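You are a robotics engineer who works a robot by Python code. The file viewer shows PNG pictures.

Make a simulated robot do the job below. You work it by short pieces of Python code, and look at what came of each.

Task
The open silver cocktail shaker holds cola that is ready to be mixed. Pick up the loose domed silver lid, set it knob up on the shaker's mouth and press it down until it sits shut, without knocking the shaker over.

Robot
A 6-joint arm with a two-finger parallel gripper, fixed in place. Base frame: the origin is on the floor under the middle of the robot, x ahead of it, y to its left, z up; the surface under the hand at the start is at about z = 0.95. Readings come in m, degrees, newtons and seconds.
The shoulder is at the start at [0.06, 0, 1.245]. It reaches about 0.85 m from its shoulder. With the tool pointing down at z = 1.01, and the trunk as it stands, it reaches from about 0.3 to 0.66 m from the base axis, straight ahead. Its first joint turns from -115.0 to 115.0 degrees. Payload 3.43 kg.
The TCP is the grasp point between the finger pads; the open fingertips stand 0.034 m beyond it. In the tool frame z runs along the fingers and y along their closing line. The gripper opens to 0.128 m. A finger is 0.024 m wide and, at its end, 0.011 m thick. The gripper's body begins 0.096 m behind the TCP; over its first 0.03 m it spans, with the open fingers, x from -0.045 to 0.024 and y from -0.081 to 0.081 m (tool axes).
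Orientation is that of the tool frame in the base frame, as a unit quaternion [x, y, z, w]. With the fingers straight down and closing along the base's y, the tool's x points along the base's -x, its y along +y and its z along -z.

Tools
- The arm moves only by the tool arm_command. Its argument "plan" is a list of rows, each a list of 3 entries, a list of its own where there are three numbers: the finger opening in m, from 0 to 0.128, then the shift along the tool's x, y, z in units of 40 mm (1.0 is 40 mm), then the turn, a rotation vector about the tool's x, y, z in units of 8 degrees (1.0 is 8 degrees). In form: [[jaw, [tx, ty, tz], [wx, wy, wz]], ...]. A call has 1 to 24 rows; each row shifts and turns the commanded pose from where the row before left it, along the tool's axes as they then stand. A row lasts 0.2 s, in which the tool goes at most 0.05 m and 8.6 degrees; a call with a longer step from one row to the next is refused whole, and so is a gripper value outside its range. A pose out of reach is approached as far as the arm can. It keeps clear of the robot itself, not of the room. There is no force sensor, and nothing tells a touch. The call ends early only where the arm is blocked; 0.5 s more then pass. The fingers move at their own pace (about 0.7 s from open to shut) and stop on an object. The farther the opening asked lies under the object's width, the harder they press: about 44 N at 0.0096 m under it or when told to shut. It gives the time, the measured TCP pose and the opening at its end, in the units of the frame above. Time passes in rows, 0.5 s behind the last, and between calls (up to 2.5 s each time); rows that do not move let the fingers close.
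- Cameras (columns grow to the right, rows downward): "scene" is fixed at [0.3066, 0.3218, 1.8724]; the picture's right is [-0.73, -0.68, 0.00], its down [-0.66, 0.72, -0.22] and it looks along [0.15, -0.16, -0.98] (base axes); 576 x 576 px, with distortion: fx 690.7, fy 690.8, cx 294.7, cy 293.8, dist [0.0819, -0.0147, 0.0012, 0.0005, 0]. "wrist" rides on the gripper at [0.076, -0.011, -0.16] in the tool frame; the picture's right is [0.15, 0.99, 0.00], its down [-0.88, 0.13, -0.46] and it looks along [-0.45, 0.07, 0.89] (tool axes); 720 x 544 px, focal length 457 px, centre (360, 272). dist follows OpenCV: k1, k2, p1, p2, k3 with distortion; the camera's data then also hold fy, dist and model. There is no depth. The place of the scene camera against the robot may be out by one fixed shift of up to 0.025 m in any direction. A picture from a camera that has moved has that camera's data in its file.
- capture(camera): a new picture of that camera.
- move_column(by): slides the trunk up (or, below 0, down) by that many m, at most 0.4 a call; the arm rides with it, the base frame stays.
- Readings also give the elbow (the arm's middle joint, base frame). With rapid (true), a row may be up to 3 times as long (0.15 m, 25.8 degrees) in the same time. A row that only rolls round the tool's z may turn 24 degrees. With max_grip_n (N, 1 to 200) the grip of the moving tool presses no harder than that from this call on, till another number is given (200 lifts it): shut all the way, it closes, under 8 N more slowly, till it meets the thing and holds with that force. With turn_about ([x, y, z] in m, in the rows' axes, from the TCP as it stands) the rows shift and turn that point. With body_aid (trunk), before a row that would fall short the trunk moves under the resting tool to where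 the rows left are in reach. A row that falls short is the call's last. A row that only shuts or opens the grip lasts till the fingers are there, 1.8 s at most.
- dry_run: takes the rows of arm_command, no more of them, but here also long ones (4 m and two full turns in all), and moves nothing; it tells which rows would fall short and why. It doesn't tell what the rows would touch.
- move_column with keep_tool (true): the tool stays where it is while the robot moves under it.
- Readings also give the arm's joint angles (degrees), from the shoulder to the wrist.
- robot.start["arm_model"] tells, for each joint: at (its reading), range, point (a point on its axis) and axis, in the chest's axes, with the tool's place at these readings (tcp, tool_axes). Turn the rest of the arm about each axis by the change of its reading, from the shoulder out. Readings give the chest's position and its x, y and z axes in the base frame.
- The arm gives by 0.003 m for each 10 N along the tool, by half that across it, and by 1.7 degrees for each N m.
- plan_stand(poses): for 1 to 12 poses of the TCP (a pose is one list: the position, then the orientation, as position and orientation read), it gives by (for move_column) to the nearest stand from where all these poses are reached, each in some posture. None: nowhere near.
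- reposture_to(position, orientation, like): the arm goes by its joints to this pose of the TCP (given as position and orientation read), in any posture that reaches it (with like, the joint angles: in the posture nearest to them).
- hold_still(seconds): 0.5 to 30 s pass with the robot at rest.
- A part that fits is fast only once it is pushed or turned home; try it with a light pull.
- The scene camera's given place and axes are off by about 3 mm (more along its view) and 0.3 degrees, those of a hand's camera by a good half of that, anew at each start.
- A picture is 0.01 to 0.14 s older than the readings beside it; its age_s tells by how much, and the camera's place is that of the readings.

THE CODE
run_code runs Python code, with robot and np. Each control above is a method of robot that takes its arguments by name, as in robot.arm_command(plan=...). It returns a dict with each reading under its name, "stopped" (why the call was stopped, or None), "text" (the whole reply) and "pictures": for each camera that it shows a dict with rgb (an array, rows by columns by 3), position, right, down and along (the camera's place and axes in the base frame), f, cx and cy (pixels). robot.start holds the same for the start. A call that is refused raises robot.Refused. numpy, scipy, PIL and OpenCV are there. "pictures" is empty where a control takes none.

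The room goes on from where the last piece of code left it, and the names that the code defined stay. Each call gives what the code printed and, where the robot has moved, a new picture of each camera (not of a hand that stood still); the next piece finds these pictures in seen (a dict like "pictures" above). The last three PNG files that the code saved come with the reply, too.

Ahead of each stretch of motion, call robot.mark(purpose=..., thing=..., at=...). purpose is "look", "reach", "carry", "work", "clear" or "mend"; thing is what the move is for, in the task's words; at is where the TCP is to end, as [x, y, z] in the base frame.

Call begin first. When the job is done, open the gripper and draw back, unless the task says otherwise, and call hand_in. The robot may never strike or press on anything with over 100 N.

Request:
begin()

```text
The code runs in /workdir/runs/start0.
t: 0.0
position: [0.312, 0.2913, 1.3098]
orientation: [0.001, 1.0, -0.001, 0.0]
grip_width: 0.1282
joint angles: [-49.1, 9.1, 0.0, 82.2, 0.0, 88.8, 49.1]
elbow: [0.1154, 0.0609, 1.534]
trunk travel left (down, up): [-0.925, 0.065]
chest position: [0.0008, 0.0001, 1.2457]
chest axes: [[1.0, 0.0, 0.0], [0.0, 1.0, 0.0], [0.0, 0.0, 1.0]]
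at 0 s; pictures: scene, wrist
```

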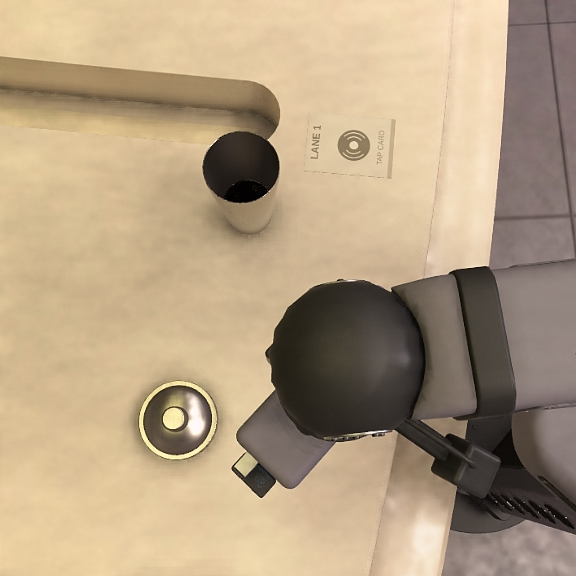

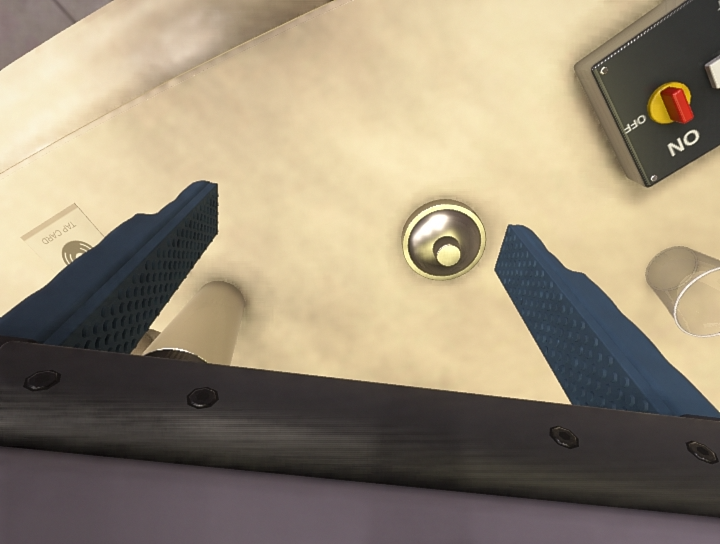

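```python
import numpy as np, cv2
from PIL import Image
S=robot.start
print(S.keys())
print(S['text'])
for k,p in S['pictures'].items():
    print(k,{a:(b if a!='rgb' else b.shape) for a,b in p.items()})
print(S['arm_model'])
def crop(p,box,s,name):
    im=Image.fromarray(p['rgb']).crop(box)
    im=im.resize((im.width*s,im.height*s),Image.BICUBIC); im.save(name)
crop(S['pictures']['scene'],(190,115,300,250),7,'a.png')
crop(S['pictures']['scene'],(125,365,235,475),8,'b.png')
crop(S['pictures']['wrist'],(390,185,500,295),8,'c.png')
```

```text
dict_keys(['stopped', 'text', 't', 'position', 'orientation', 'grip_width', 'joint angles', 'elbow', 'trunk travel left (down, up)', 'chest position', 'chest axes', 'pictures', 'arm_model'])
t: 0.0
position: [0.312, 0.2913, 1.3098]
orientation: [0.001, 1.0, -0.001, 0.0]
grip_width: 0.1282
joint angles: [-49.1, 9.1, 0.0, 82.2, 0.0, 88.8, 49.1]
elbow: [0.1154, 0.0609, 1.534]
trunk travel left (down, up): [-0.925, 0.065]
chest position: [0.0008, 0.0001, 1.2457]
chest axes: [[1.0, 0.0, 0.0], [0.0, 1.0, 0.0], [0.0, 0.0, 1.0]]
scene {'position': array([0.3066, 0.3218, 1.8724]), 'right': array([-0.7341, -0.679 ,  0.    ]), 'down': array([-0.6626,  0.7164, -0.2183]), 'along': array([ 0.1482, -0.1602, -0.9759]), 'f': 690.7, 'cx': 294.7, 'cy': 293.8, 'fy': 690.8, 'dist': array([ 0.0819, -0.0147,  0.0012,  0.0005,  0.    ]), 'model': 'radial', 'age_s': 0.11, 'rgb': (576, 576, 3)}
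wrist {'position': array([0.236 , 0.2807, 1.4697]), 'right': array([-1.448e-01,  9.895e-01,  9.000e-04]), 'down': array([0.8816, 0.1286, 0.4543]), 'along': array([ 0.4494,  0.0665, -0.8909]), 'f': 457.3, 'cx': 360.0, 'cy': 272.0, 'age_s': 0.107, 'rgb': (544, 720, 3)}
{'at': [-49.08, 9.11, 0.0, 82.16, 0.03, 88.77, 49.15], 'range': [[-112.0, 112.0], [-18.0, 155.0], [0.0, 0.0], [2.0, 147.0], [-164.0, 164.0], [-115.0, 115.0], [-172.0, 172.0]], 'point': [[0.06, 0.0, -0.1], [0.06, 0.0, 0.0], [0.0692, 0.0107, 0.088], [0.1134, 0.0617, 0.2877], [0.1775, 0.1355, 0.3205], [0.3124, 0.2911, 0.316], [0.3123, 0.2911, 0.246]], 'axis': [[0.0, 0.0, -1.0], [-0.7556, 0.655, 0.0], [0.0, 0.0, 0.0], [-0.7556, 0.655, 0.0], [0.6549, 0.7554, -0.0222], [-0.7556, 0.6551, 0.0005], [-0.0009, -0.0003, -1.0]], 'slides': [False, False, False, False, False, False, False], 'tcp': [0.3122, 0.2911, 0.065], 'tool_axes': [[-1.0, 0.0012, 0.0009], [0.0012, 1.0, -0.0003], [-0.0009, -0.0003, -1.0]]}
at 0 s; pictures: a.png, b.png, c.png
```

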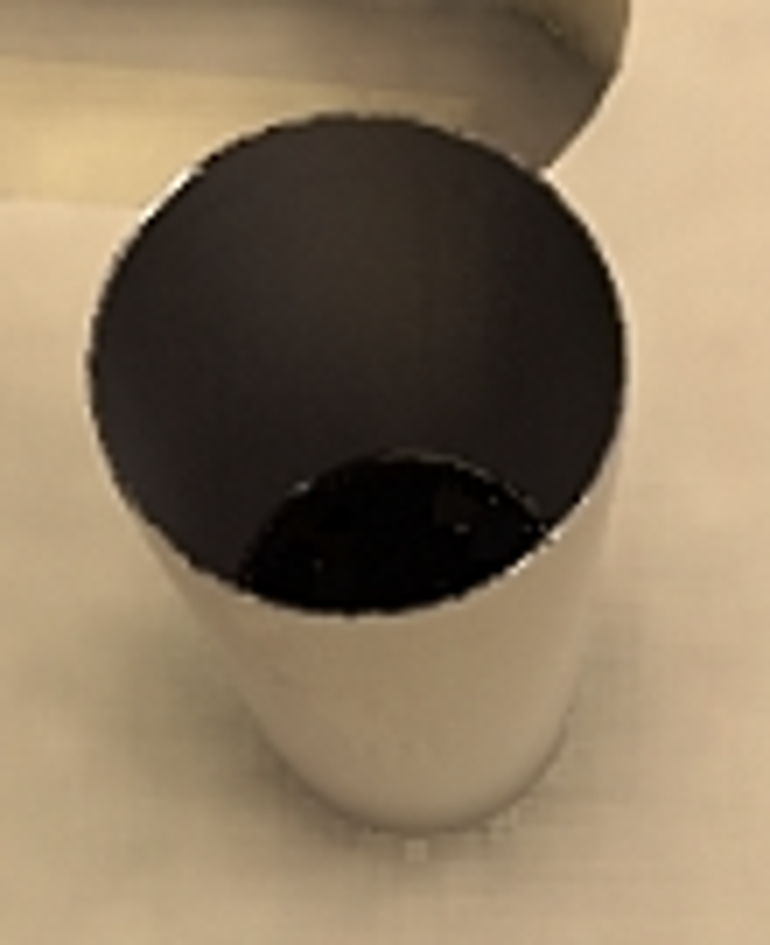

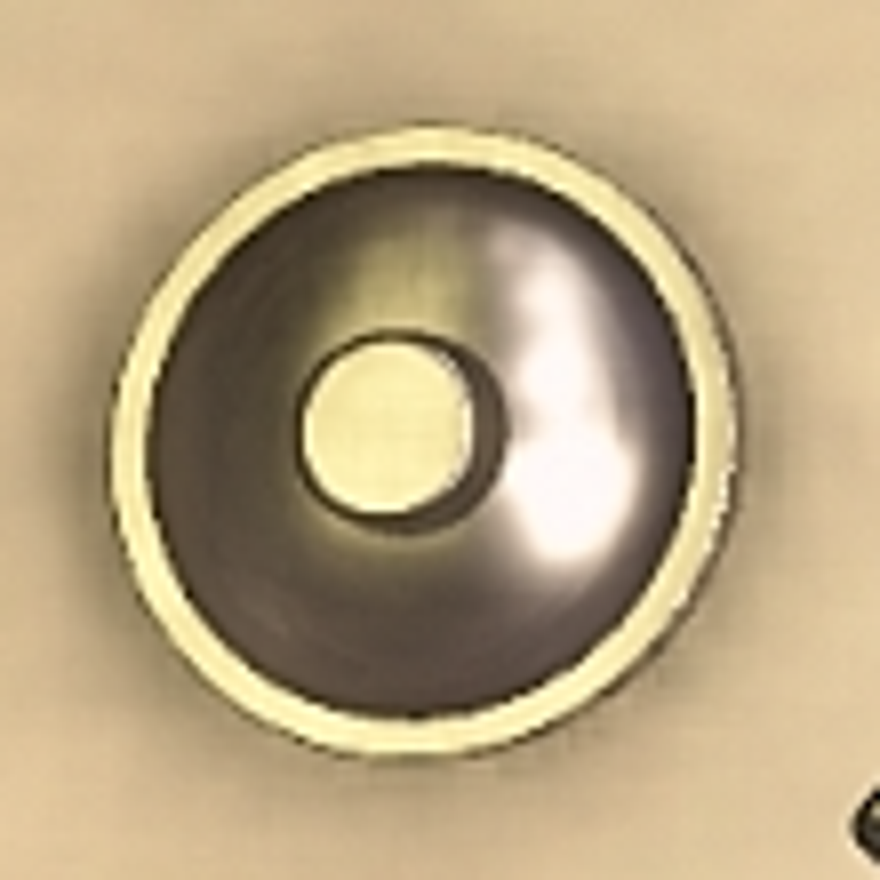

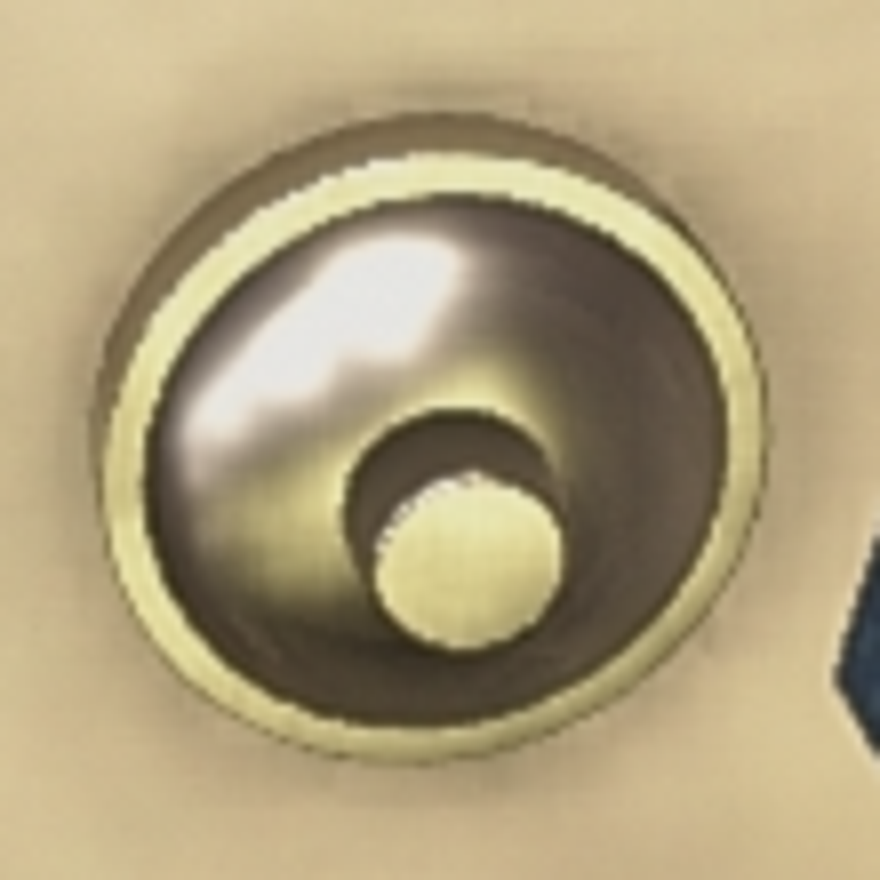

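```python
from scipy.optimize import least_squares
from scipy.ndimage import map_coordinates
from scipy.spatial.transform import Rotation as Rot
def ray(p,uv):
    uv=np.atleast_2d(np.array(uv,float))
    K=np.array([[p['f'],0,p['cx']],[0,p.get('fy',p['f']),p['cy']],[0,0,1]])
    if 'dist' in p: n=cv2.undistortPoints(uv.reshape(-1,1,2),K,np.array(p['dist'])).reshape(-1,2)
    else: n=(uv-[p['cx'],p['cy']])/p['f']
    d=n[:,:1]*p['right']+n[:,1:]*p['down']+p['along']
    return d
def atz(p,uv,z):
    d=ray(p,uv); return p['position']+d*((z-p['position'][2])/d[:,2:3])
def proj(p,X):
    X=np.atleast_2d(X)-p['position']
    c=np.stack([X@p['right'],X@p['down'],X@p['along']],1)
    K=np.array([[p['f'],0,p['cx']],[0,p.get('fy',p['f']),p['cy']],[0,0,1]])
    return cv2.projectPoints(c,np.zeros(3),np.zeros(3),K,np.array(p.get('dist',np.zeros(5))))[0].reshape(-1,2)
def tri(obs):
    A=np.zeros((3,3));b=np.zeros(3)
    for p,uv in obs:
        d=ray(p,uv)[0];d/=np.linalg.norm(d);M=np.eye(3)-np.outer(d,d);A+=M;b+=M@p['position']
    X=np.linalg.solve(A,b);return X,[proj(p,X)[0]-uv for p,uv in obs]
sc=S['pictures']['scene'];w0=S['pictures']['wrist']
f=lambda x0,y0,s,u,v:(x0+u/s-0.5,y0+v/s-0.5)
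print('knob',tri([(sc,f(125,365,8,388,428)),(w0,f(390,185,8,469,562))]))
print('flange',tri([(sc,f(125,365,8,422,441)),(w0,f(390,185,8,435,458))]))
for z in [0.95,0.96,0.97,0.98,1.0,1.02]:
    a=atz(sc,[f(125,365,8,110,441),f(125,365,8,735,441)],z)
    b=atz(w0,[f(390,185,8,103,480),f(390,185,8,766,435)],z)
    print(z,a.mean(0),np.linalg.norm(a[0]-a[1]),b.mean(0),np.linalg.norm(b[0]-b[1]))
print('shaker')
print(atz(sc,[f(190,115,7,415,700)],0.95))
for z in [1.05,1.08,1.1,1.12,1.15]:
    a=atz(sc,[f(190,115,7,88,365),f(190,115,7,628,365)],z)
    print(z,a.mean(0),np.linalg.norm(a[0]-a[1]))
crop(w0,(120,260,270,380),6,'a.png')
crop(w0,(0,180,150,300),6,'b.png')
crop(sc,(295,100,405,190),8,'c.png')
```

```text
knob (array([0.43650835, 0.40180547, 1.01143686]), [array([-1.08597879,  6.47507173]), array([-6.50569492,  2.94065729])])
flange (array([0.43657078, 0.40289971, 0.97503349]), [array([-1.02355293,  6.44474154]), array([-6.29914863,  2.93821895])])
0.95 [0.44492001 0.39834158 0.95      ] 0.10177884480029775 [0.4417028  0.41562318 0.95      ] 0.10195098768436978
0.96 [0.44342044 0.39751177 0.96      ] 0.10067543147852516 [0.43774469 0.413027   0.96      ] 0.09998926000139174
0.97 [0.44192088 0.39668196 0.97      ] 0.09957201815675265 [0.43378659 0.41043083 0.97      ] 0.09802753231841364
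0.98 [0.44042131 0.39585215 0.98      ] 0.09846860483498014 [0.42982848 0.40783466 0.98      ] 0.09606580463543561
1.0 [0.43742218 0.39419254 1.        ] 0.09626177819143512 [0.42191227 0.40264231 1.        ] 0.09214234926947953
1.02 [0.43442304 0.39253292 1.02      ] 0.09405495154789008 [0.41399605 0.39744996 1.02      ] 0.08821889390352336
shaker
[[0.57137588 0.13043425 0.95      ]]
1.05 [0.5940653  0.11199371 1.05      ] 0.09777475001862278
1.08 [0.58357897 0.11964715 1.08      ] 0.0942080640986828
1.1 [0.57658808 0.12474944 1.1       ] 0.09183027348538936
1.12 [0.56959719 0.12985174 1.12      ] 0.08945248287209596
1.15 [0.55911086 0.13750518 1.15      ] 0.08588579695215595
at 0 s; pictures: a.png, b.png, c.png
```

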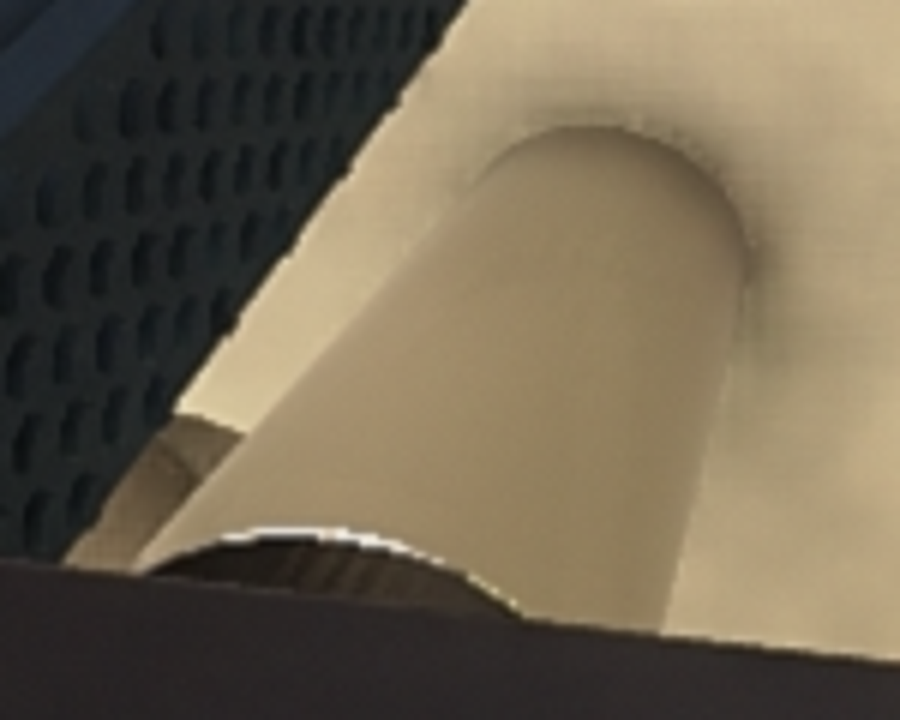

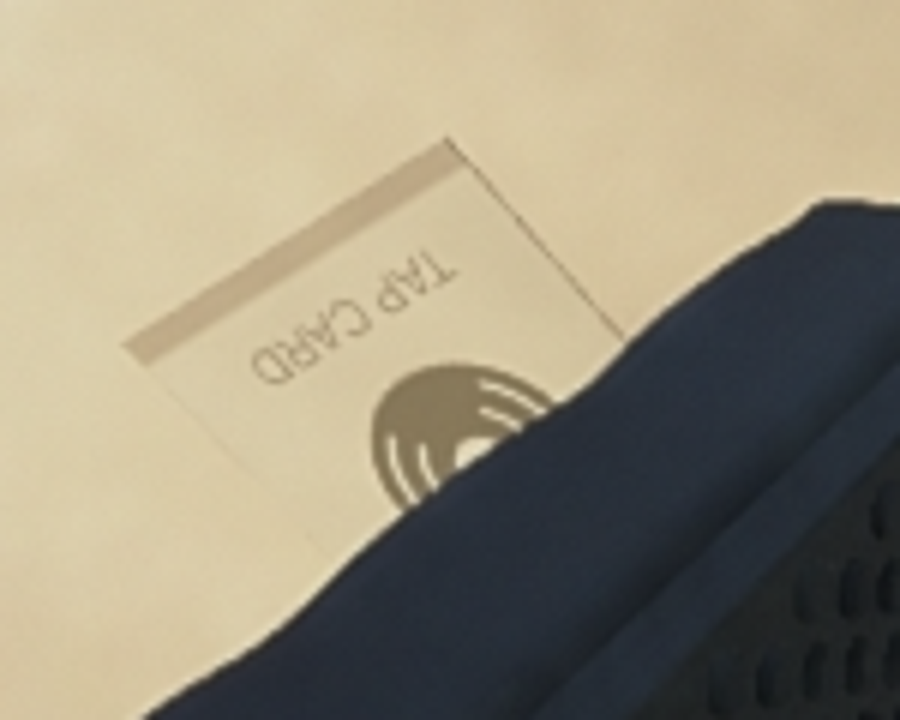

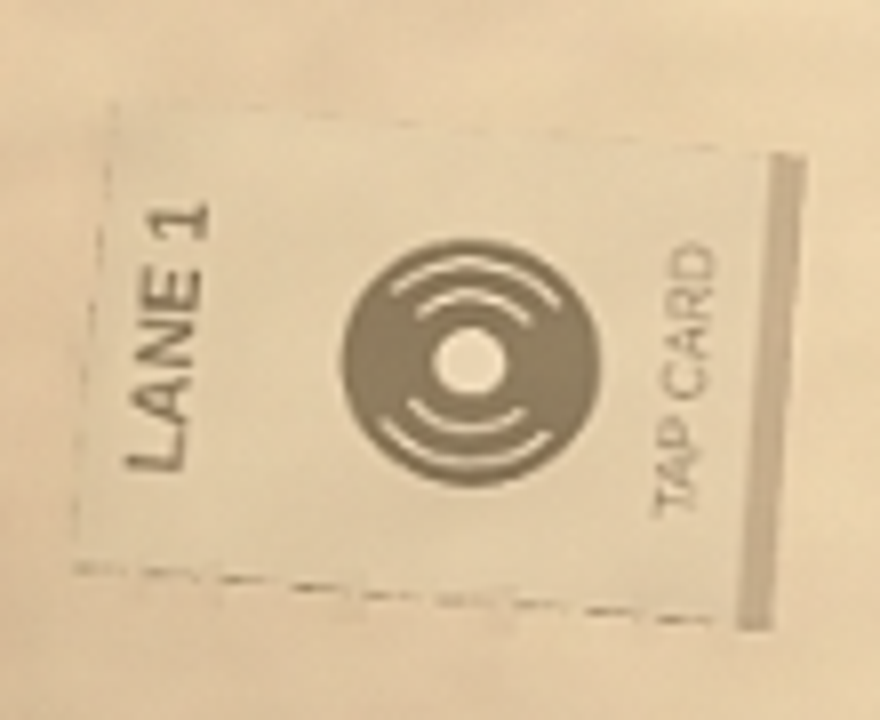

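```python
pairs=[(f(295,100,8,806,156),f(0,180,6,121,346)),(f(295,100,8,771,632),f(0,180,6,447,137)),
       (f(125,365,8,388,428),f(390,185,8,469,562)),(f(125,365,8,422,441),f(390,185,8,435,458))]
for a,b in pairs[:2]:
    print(atz(sc,a,0.95),atz(w0,b,0.95))
def sh(p,d):
    q=dict(p);q['position']=p['position']+np.array(d);return q
def res(x):
    q=sh(sc,x[:3]);r=[]
    for i,(a,b) in enumerate(pairs):
        X=x[3+3*i:6+3*i]
        r+=list(proj(q,X)[0]-a)+list(proj(w0,X)[0]-b)
        if i<2:r.append((X[2]-0.95)/0.002)
    r+=list(x[:3]/0.015)
    return r
x0=np.r_[0,0,0,0.45,-0.07,0.95,0.4,0,0.95,0.43,0.4,1.01,0.43,0.4,0.97]
o=least_squares(res,x0);print(o.x.reshape(-1,3).round(4),np.round(o.fun,2))
```

```text
[[ 0.51563113 -0.11747842  0.95      ]] [[ 0.51095731 -0.10069948  0.95      ]]
[[ 0.46033628 -0.04495436  0.95      ]] [[ 0.45544841 -0.02870242  0.95      ]]
[[-0.0046  0.016  -0.0014]
 [ 0.5109 -0.1008  0.95  ]
 [ 0.4555 -0.0286  0.95  ]
 [ 0.4388  0.4126  0.9954]
 [ 0.4391  0.4139  0.957 ]] [-0.13  0.02 -0.08 -0.06 -0.    0.09 -0.03  0.06  0.04  0.    0.01 -0.08
  0.07 -0.03 -0.02  0.17 -0.15  0.07 -0.31  1.07 -0.09]
at 0 s; pictures: none, as the robot has not moved
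```

```python
sc_shift=o.x[:3].copy()
print(S['position'],S['orientation'])
Rdown=np.array([[-1,0,0],[0,1,0],[0,0,-1.]])
cmd={'p':np.array(S['position'],float),'R':Rot.from_quat(S['orientation']).as_matrix(),'jaw':0.128}
def rows_for(pts,Rs,jaws):
    p,R=cmd['p'].copy(),cmd['R'].copy();rows=[]
    for q,Q,j in zip(pts,Rs,jaws):
        t=R.T@(q-p)/0.04;w=np.degrees(Rot.from_matrix(R.T@Q).as_rotvec())/8
        rows.append([float(j),[float(v) for v in t],[float(v) for v in w]]);p,R=q,Q
    return rows
def ease(n):
    s=np.arange(1,n+1)/n;return 0.5-0.5*np.cos(np.pi*s)
def path(ctrl,n,R1=None,jaw=None,lin=False):
    # Bezier from the commanded pose through control points
    from math import comb
    P=[cmd['p']]+[np.array(c,float) for c in ctrl];m=len(P)-1
    u=np.linspace(0,1,400)
    B=sum(comb(m,i)*((1-u)**(m-i)*u**i)[:,None]*P[i] for i in range(m+1))
    L=np.r_[0,np.cumsum(np.linalg.norm(np.diff(B,axis=0),axis=1))]
    s=np.arange(1,n+1)/n if lin else ease(n)
    pts=[np.array([np.interp(a*L[-1],L,B[:,k]) for k in range(3)]) for a in s]
    R1=cmd['R'] if R1 is None else R1
    rv=Rot.from_matrix(cmd['R'].T@R1).as_rotvec()
    Rs=[cmd['R']@Rot.from_rotvec(rv*a).as_matrix() for a in s]
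    jaw=cmd['jaw'] if jaw is None else jaw
    return pts,Rs,[jaw]*n
def go(pts,Rs,jaws,**kw):
    r=robot.arm_command(plan=rows_for(pts,Rs,jaws),**kw)
    cmd.update(p=pts[-1].copy(),R=Rs[-1].copy(),jaw=jaws[-1])
    print(r['text']);print('cmd',cmd['p'].round(4),'err',(np.array(r['position'])-cmd['p']).round(4))
    return r
pl=path([[0.439,0.413,1.22],[0.439,0.413,1.09]],10,Rdown,0.06)
print(np.round([np.linalg.norm(r[1])*0.04 for r in rows_for(*pl)],3))
pts=[np.array(a) for a in [[0.439,0.413,1.09],[0.439,0.413,1.005],[0.45,0.4,1.22],[0.566,0.146,1.24],[0.566,0.146,1.15],[0.566,0.146,1.28]]]
print(robot.dry_run(plan=rows_for(pts,[Rdown]*6,[0.06]*6))['text'])
```

```text
[0.312, 0.2913, 1.3098] [0.001, 1.0, -0.001, 0.0]
[0.007 0.021 0.033 0.041 0.046 0.046 0.041 0.033 0.021 0.007]
every row is in reach
at 0 s; pictures: scene, wrist
```

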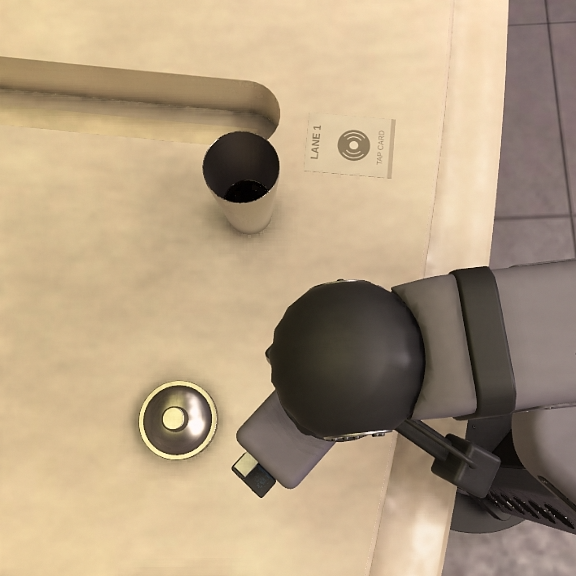

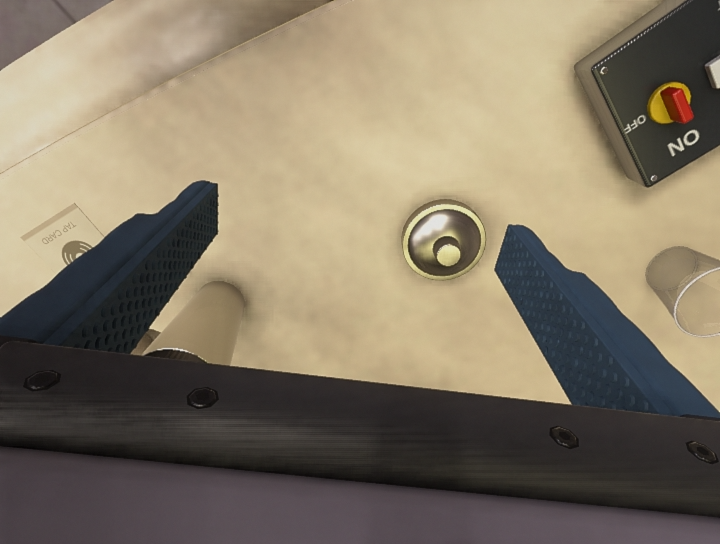

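```python
robot.mark(purpose="reach",thing="loose domed silver lid",at=[0.439,0.413,1.09])
r1=go(*pl)
```

```text
t: 2.5
position: [0.4398, 0.4128, 1.0907]
orientation: [0.001, 1.0, -0.001, 0.0]
grip_width: 0.0595
joint angles: [-47.4, 53.8, 0.0, 52.5, 0.0, 73.8, 47.4]
elbow: [0.2345, 0.1892, 1.3915]
joints allow a turn about the tool's z of: [120.0, -220.0]
trunk travel left (down, up): [-0.925, 0.065]
chest position: [0.0008, 0.0001, 1.2457]
chest axes: [[1.0, 0.0, 0.0], [0.0, 1.0, 0.0], [0.0, 0.0, 1.0]]
cmd [0.439 0.413 1.09 ] err [ 0.0008 -0.0002  0.0007]
at 2 s; pictures: scene, wrist
```

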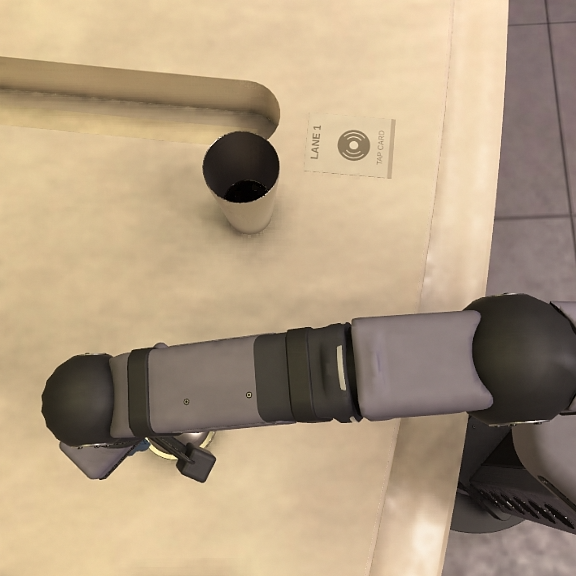

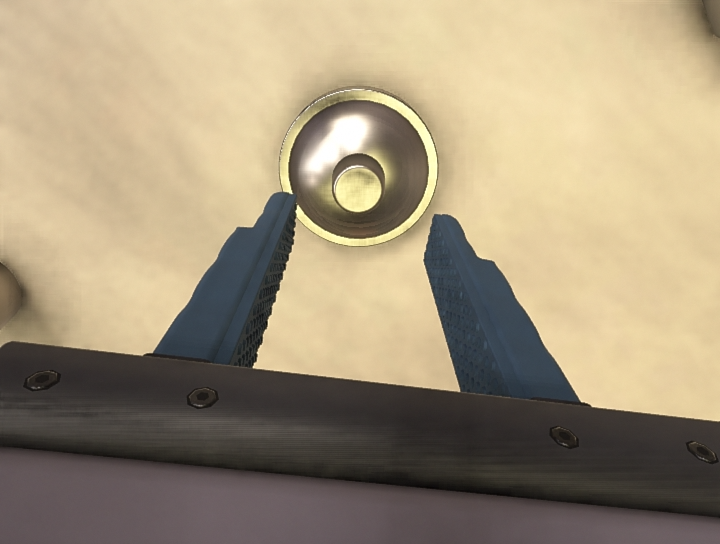

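```python
w1=seen['wrist'];s1=seen['scene']
print({a:b for a,b in w1.items() if a!='rgb'})
crop(w1,(270,80,450,260),5,'a.png')
crop(w1,(320,140,400,220),11,'b.png')
```

```text
{'position': array([0.365 , 0.4022, 1.2501]), 'right': array([-1.434e-01,  9.896e-01,  1.000e-04]), 'down': array([0.8815, 0.1277, 0.4547]), 'along': array([ 0.4499,  0.0653, -0.8907]), 'f': 457.3, 'cx': 360.0, 'cy': 272.0, 'age_s': 0.094}
at 2 s; pictures: a.png, b.png
```

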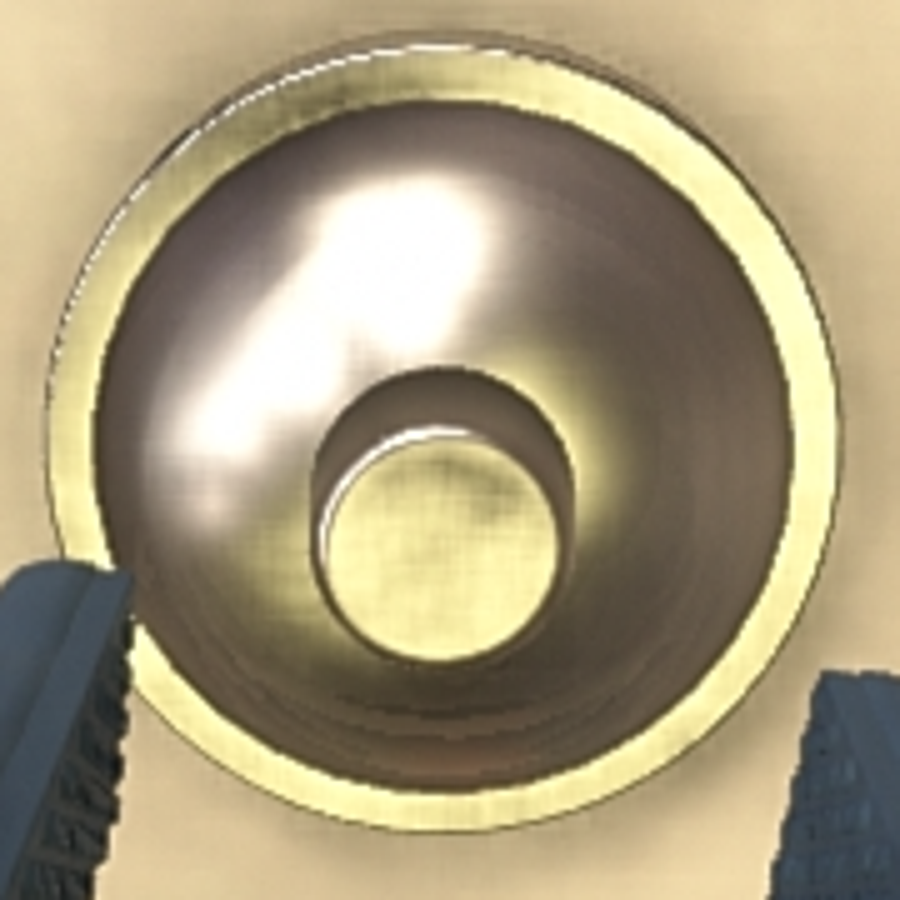

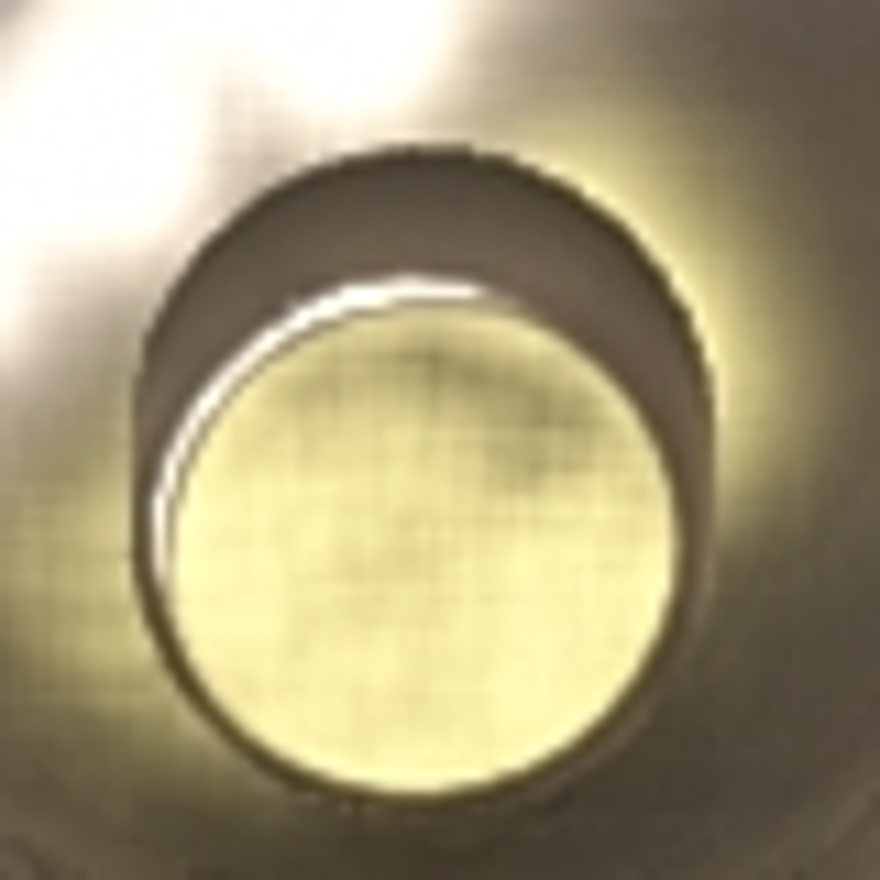

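```python
from scipy.ndimage import gaussian_filter
def gray(p): return p['rgb'].astype(float)@[0.45,0.45,0.1]
def edges(p,c,r,sign,win=3,angs=None,thr=12,sig=0.6):
    # points of strongest radial edge round a guessed level circle (centre c, radius r); sign +1: brighter outwards
    g=gaussian_filter(gray(p),sig);out=[]
    angs=np.arange(0,360,4) if angs is None else angs
    for a in np.radians(angs):
        e=np.array([np.cos(a),np.sin(a),0]);t_=np.array([-np.sin(a),np.cos(a),0])
        u=proj(p,np.array([c+r*e,c+r*e+1e-3*t_,c+(r+1e-3)*e]));T=u[1]-u[0];n=np.array([T[1],-T[0]]);n/=np.linalg.norm(n)
        if n@(u[2]-u[0])<0:n=-n
        t=np.arange(-win,win+.01,0.1);P=u[0]+t[:,None]*n
        v=map_coordinates(g,[P[:,1],P[:,0]],order=3,mode='nearest');d=np.gradient(v,0.1)*sign
        i=d.argmax()
        if 1<i<len(t)-2 and d[i]>thr: out.append(P[i])
    return np.array(out)
def cres(p,uv,c,r):
    X=atz(p,uv,c[2]);return (np.linalg.norm(X[:,:2]-c[:2],axis=1)-r)*p['f']/np.linalg.norm(c-p['position'])
def fit1(p,uv,z):
    X=atz(p,uv,z);c0=X.mean(0)
    o=least_squares(lambda x:cres(p,uv,np.array([x[0],x[1],z]),x[2]),[c0[0],c0[1],0.03],loss='soft_l1',f_scale=0.3);return o.x,np.std(o.fun)
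def guess(p,pts,z):
    x,_=fit1(p,np.array(pts),z);return np.array([x[0],x[1],z]),x[2]
def show(p,box,s,sets,name):
    im=np.array(Image.fromarray(p['rgb']).crop(box).resize(((box[2]-box[0])*s,(box[3]-box[1])*s),Image.BICUBIC))
    for uv,col in sets:
        for u,v in uv: cv2.circle(im,(int(round((u+.5-box[0])*s)),int(round((v+.5-box[1])*s))),1,col,-1)
    Image.fromarray(im).save(name)
E={}
g1=lambda L:[f(270,80,5,*a) for a in L];g0=lambda L:[f(390,185,8,*a) for a in L];gs=lambda L:[f(125,365,8,*a) for a in L];g2=lambda L:[f(320,140,11,*a) for a in L]
scc=sh(sc,sc_shift)
E['in','w1']=edges(w1,*guess(w1,g1([(443,100),(95,445),(793,445),(443,792)]),0.963),+1)
E['in','w0']=edges(w0,*guess(w0,g0([(450,195),(143,490),(728,430),(420,727)]),0.963),+1,win=2)
E['in','sc']=edges(scc,*guess(scc,gs([(430,163),(146,445),(697,430),(415,718)]),0.963),+1,win=2)
E['top','w1']=edges(w1,*guess(w1,g2([(430,307),(173,550),(677,545),(425,795)]),1.0),-1,win=1.5)
E['top','w0']=edges(w0,*guess(w0,g0([(470,475),(375,565),(563,555),(465,650)]),1.0),-1,win=1.5)
E['top','sc']=edges(scc,*guess(scc,gs([(390,342),(303,430),(473,425),(388,515)]),1.0),-1,win=1.5)
E['kb','w1']=edges(w1,*guess(w1,g2([(430,145),(140,380),(712,380),(250,200),(600,200)]),0.985),+1,win=1.5,angs=np.arange(120,260,4))
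E['kb','w0']=edges(w0,*guess(w0,g0([(455,408),(342,510),(540,445),(375,440)]),0.985),+1,win=1.5,angs=np.arange(140,290,4))
cams={'w0':w0,'w1':w1,'sc':scc}
for k,v in E.items(): print(k,len(v),fit1(cams[k[1]],v,{'in':0.963,'top':1.0,'kb':0.985}[k[0]]))
def res(x):
    r=[]
    for (n,c),uv in E.items():
        i={'in':0,'top':1,'kb':2}[n]
        p=cams[c] if c!='sc' else sh(scc,x[8:11])
        r+=list(cres(p,uv,np.array([x[0],x[1],x[2+2*i]]),x[3+2*i]))
    return np.r_[r,x[8:11]/0.01]
o=least_squares(res,[0.439,0.413,0.963,0.043,1.0,0.0125,0.985,0.015,0,0,0],loss='soft_l1',f_scale=0.3);print(o.x.round(4),np.std(o.fun))
lid=o.x.copy()
show(w1,(270,80,450,260),5,[(v,(255,0,0)) for k,v in E.items() if k[1]=='w1'],'a.png')
show(w0,(390,185,500,295),8,[(v,(255,0,0)) for k,v in E.items() if k[1]=='w0'],'b.png')
```

```text
('in', 'w1') 88 (array([0.44080718, 0.41200915, 0.0444562 ]), np.float64(0.14256339031047385))
('in', 'w0') 90 (array([0.43871986, 0.41289328, 0.04393454]), np.float64(0.11697409767476778))
('in', 'sc') 90 (array([0.43860783, 0.41298029, 0.04408011]), np.float64(0.09496609279085001))
('top', 'w1') 80 (array([0.44024019, 0.41198393, 0.01278827]), np.float64(0.5107636332175528))
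('top', 'w0') 90 (array([0.43706616, 0.41125856, 0.01328663]), np.float64(0.26201704282330973))
('top', 'sc') 90 (array([0.43788776, 0.41222852, 0.01306871]), np.float64(0.20449862131114893))
('kb', 'w1') 35 (array([0.43837406, 0.41163696, 0.01553938]), np.float64(0.09254494400392445))
('kb', 'w0') 38 (array([0.43515768, 0.41052931, 0.01544387]), np.float64(0.07412605196177874))
[ 4.412e-01  4.121e-01  9.612e-01  4.470e-02  9.952e-01  1.320e-02
  9.739e-01  1.600e-02  8.000e-04 -1.600e-03  1.040e-02] 0.8480190662548703
at 2 s; pictures: a.png, b.png
```

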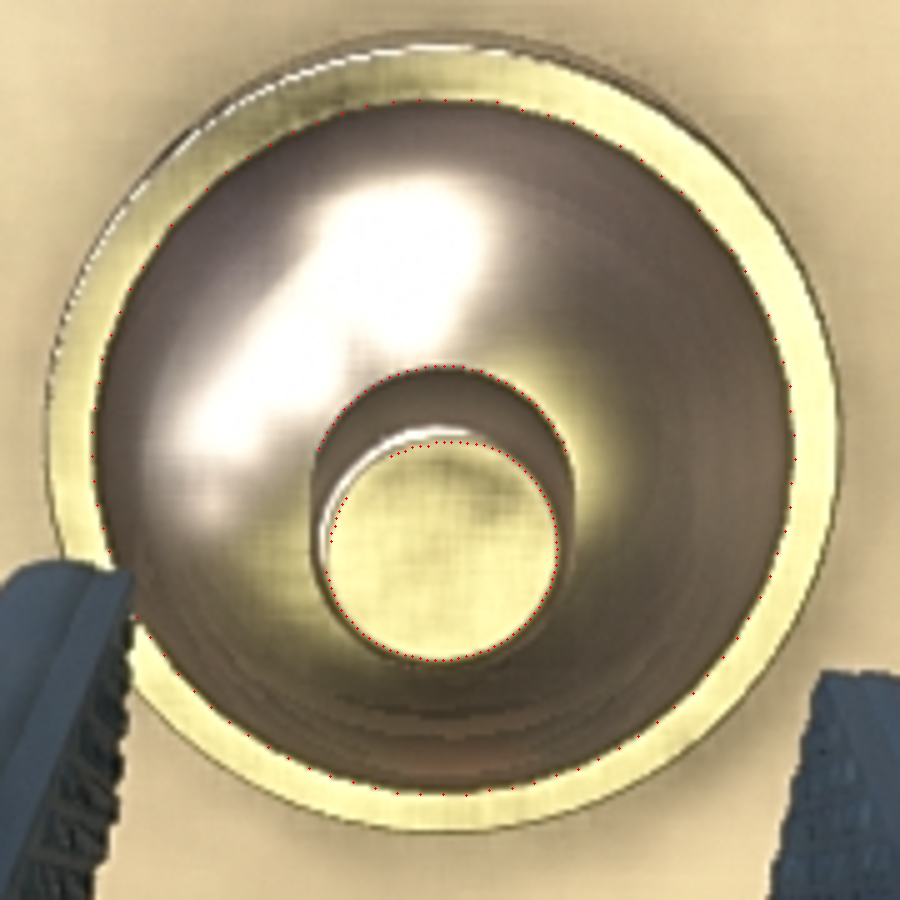

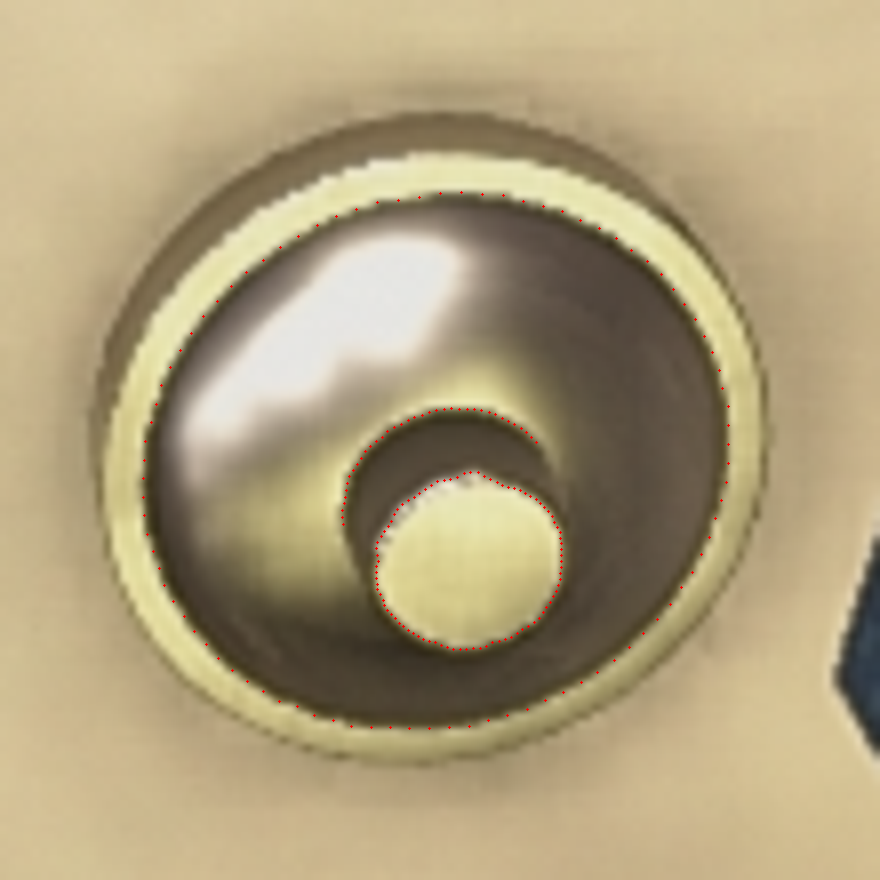

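```python
def toolR(r): return Rot.from_quat(r['orientation']).as_matrix()
R=toolR(r1);P=np.array(r1['position'])
print(R.T@(w1['position']-P), toolR(S).T@(w0['position']-np.array(S['position'])))
tips=np.array([[x,y*0.03,0.034] for x in(-0.012,0,0.012) for y in(-1,1)])
uv=proj(w1,P+tips@R.T);print(uv.round(1))
show(w1,(250,170,480,300),5,[(uv,(255,0,0))],'a.png')
```

```text
[ 0.07477833 -0.01106836 -0.15937833] [ 0.07597833 -0.01107176 -0.15987833]
[[290.9 241.6]
 [419.  258.7]
 [292.9 217.2]
 [424.3 235.2]
 [295.1 191.4]
 [430.  210.4]]
at 2 s; pictures: a.png
```

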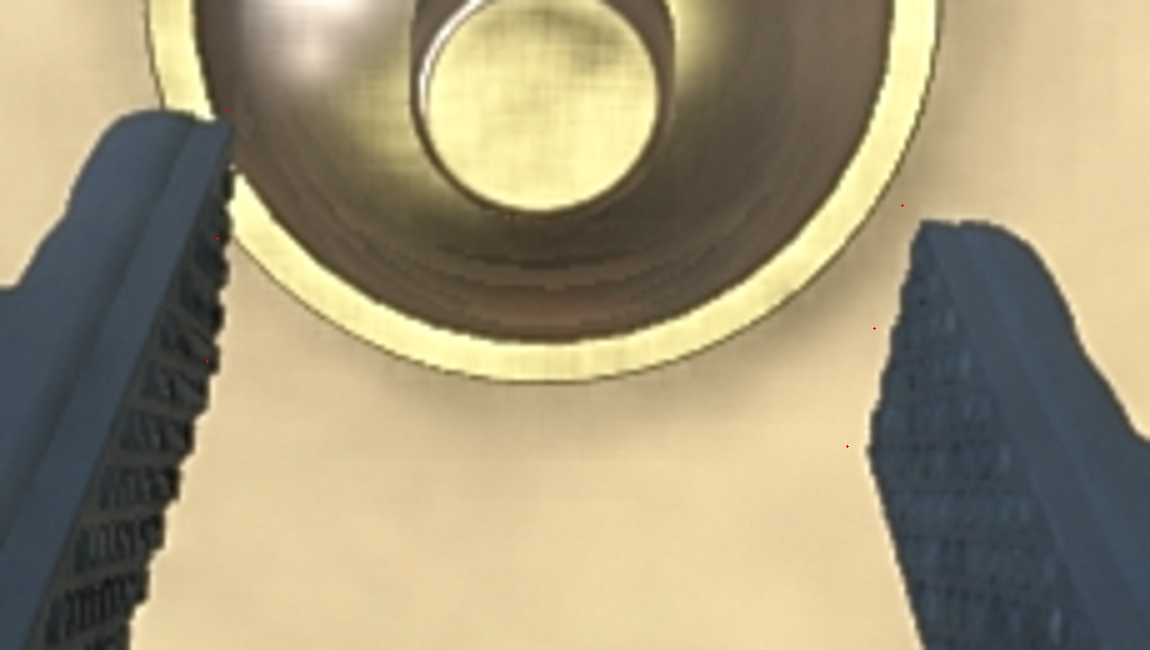

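```python
cams['w1']=sh(w1,[-0.0015,0,0])
o=least_squares(res,lid,loss='soft_l1',f_scale=0.3);print(o.x.round(4),np.std(o.fun))
robot.mark(purpose="reach",thing="knob of the silver lid",at=[0.439,0.4113,1.013])
pts,Rs,j=path([[0.439,0.4113,1.013]],6,Rdown,0.05)
pts+=[pts[-1]]*2;Rs+=[Rs[-1]]*2;j+=[0.05,0.0]
r2=go(pts,Rs,j,max_grip_n=40)
```

```text
[ 0.4389  0.412   0.9643  0.0442  0.9977  0.0131  0.9776  0.016   0.
 -0.001   0.0038] 0.5065630644961803
t: 4.5
position: [0.437, 0.4116, 1.0151]
orientation: [0.001, 1.0, -0.001, 0.0]
grip_width: 0.0302
joint angles: [-47.4, 59.0, 0.0, 57.3, 0.1, 63.8, 47.5]
elbow: [0.2463, 0.1995, 1.3669]
joints allow a turn about the tool's z of: [120.0, -220.0]
trunk travel left (down, up): [-0.925, 0.065]
chest position: [0.0003, -0.0001, 1.2457]
chest axes: [[1.0, 0.0, 0.0005], [0.0, 1.0, 0.0002], [-0.0005, -0.0002, 1.0]]
cmd [0.439  0.4113 1.013 ] err [-0.002   0.0003  0.0021]
at 5 s; pictures: scene, wrist
```

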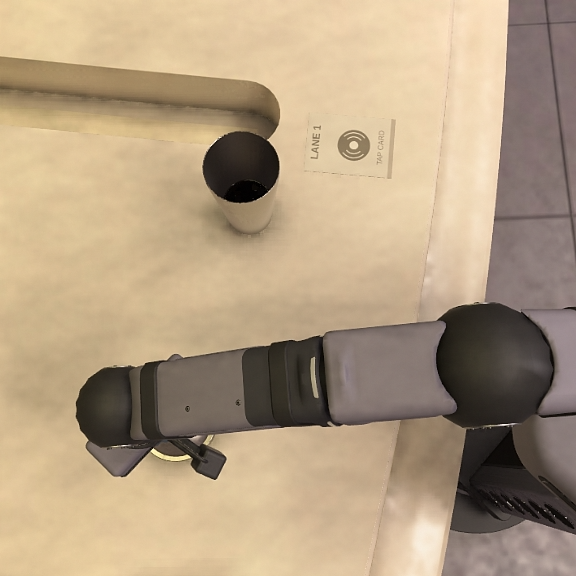

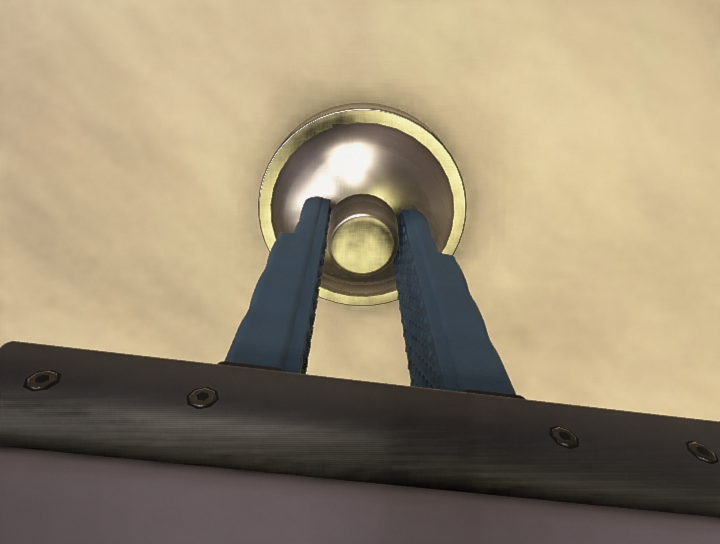

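```python
w2=seen['wrist'];print({a:b for a,b in w2.items() if a!='rgb'})
tgt=np.array([0.535,0.26,1.235])
ang=np.radians(np.arange(0,360,10));circ=lambda c,r:np.array(c)+r*np.c_[np.cos(ang),np.sin(ang),0*ang]
uv=proj(sh(w2,tgt-cmd['p']),circ([0.566,0.146,1.125],0.045));print(uv.min(0),uv.max(0))
robot.mark(purpose="carry",thing="silver lid to the shaker's mouth",at=tgt.tolist())
pl=path([[0.439,0.4113,1.17],[0.48,0.36,1.24],tgt],12,Rdown,0.0)
print(np.round([np.linalg.norm(r[1])*0.04 for r in rows_for(*pl)],3))
r3=go(*pl)
```

```text
{'position': array([0.3627, 0.4015, 1.1744]), 'right': array([-1.450e-01,  9.895e-01, -1.000e-04]), 'down': array([0.8813, 0.1293, 0.4545]), 'along': array([ 0.4498,  0.0658, -0.8907]), 'f': 457.3, 'cx': 360.0, 'cy': 272.0, 'age_s': 0.101}
[ 93.34130939 128.6848393 ] [241.54526223 268.69441671]
[0.006 0.016 0.026 0.034 0.04  0.042 0.042 0.039 0.034 0.026 0.016 0.006]
t: 7.3
position: [0.5333, 0.2591, 1.2358]
orientation: [0.001, 1.0, -0.001, 0.0]
grip_width: 0.0
joint angles: [-28.7, 47.4, 0.0, 36.7, 0.0, 95.9, 28.7]
elbow: [0.2728, 0.115, 1.4168]
joints allow a turn about the tool's z of: [140.0, -200.0]
trunk travel left (down, up): [-0.925, 0.065]
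chest position: [0.0008, -0.0, 1.2457]
chest axes: [[1.0, 0.0, 0.0], [0.0, 1.0, 0.0001], [0.0, -0.0001, 1.0]]
cmd [0.535 0.26  1.235] err [-0.0017 -0.0009  0.0008]
at 7 s; pictures: scene, wrist
```

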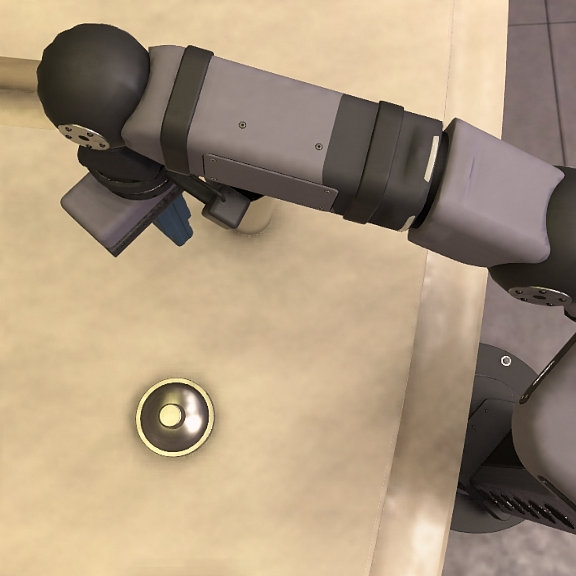

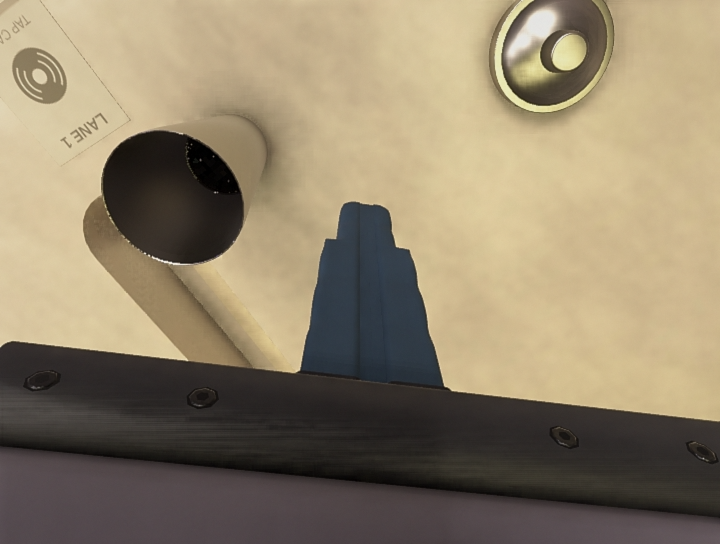

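```python
w3=seen['wrist'];s3=seen['scene'];print({a:b for a,b in w3.items() if a!='rgb'})
crop(w2,(250,95,480,315),4,'a.png')
crop(w2,(295,180,435,300),8,'b.png')
crop(w3,(480,0,625,125),7,'c.png')
```

```text
{'position': array([0.4579, 0.2482, 1.3951]), 'right': array([-1.452e-01,  9.894e-01,  7.000e-04]), 'down': array([0.8817, 0.129 , 0.4539]), 'along': array([ 0.449 ,  0.0666, -0.891 ]), 'f': 457.3, 'cx': 360.0, 'cy': 272.0, 'age_s': 0.114}
at 7 s; pictures: a.png, b.png, c.png
```

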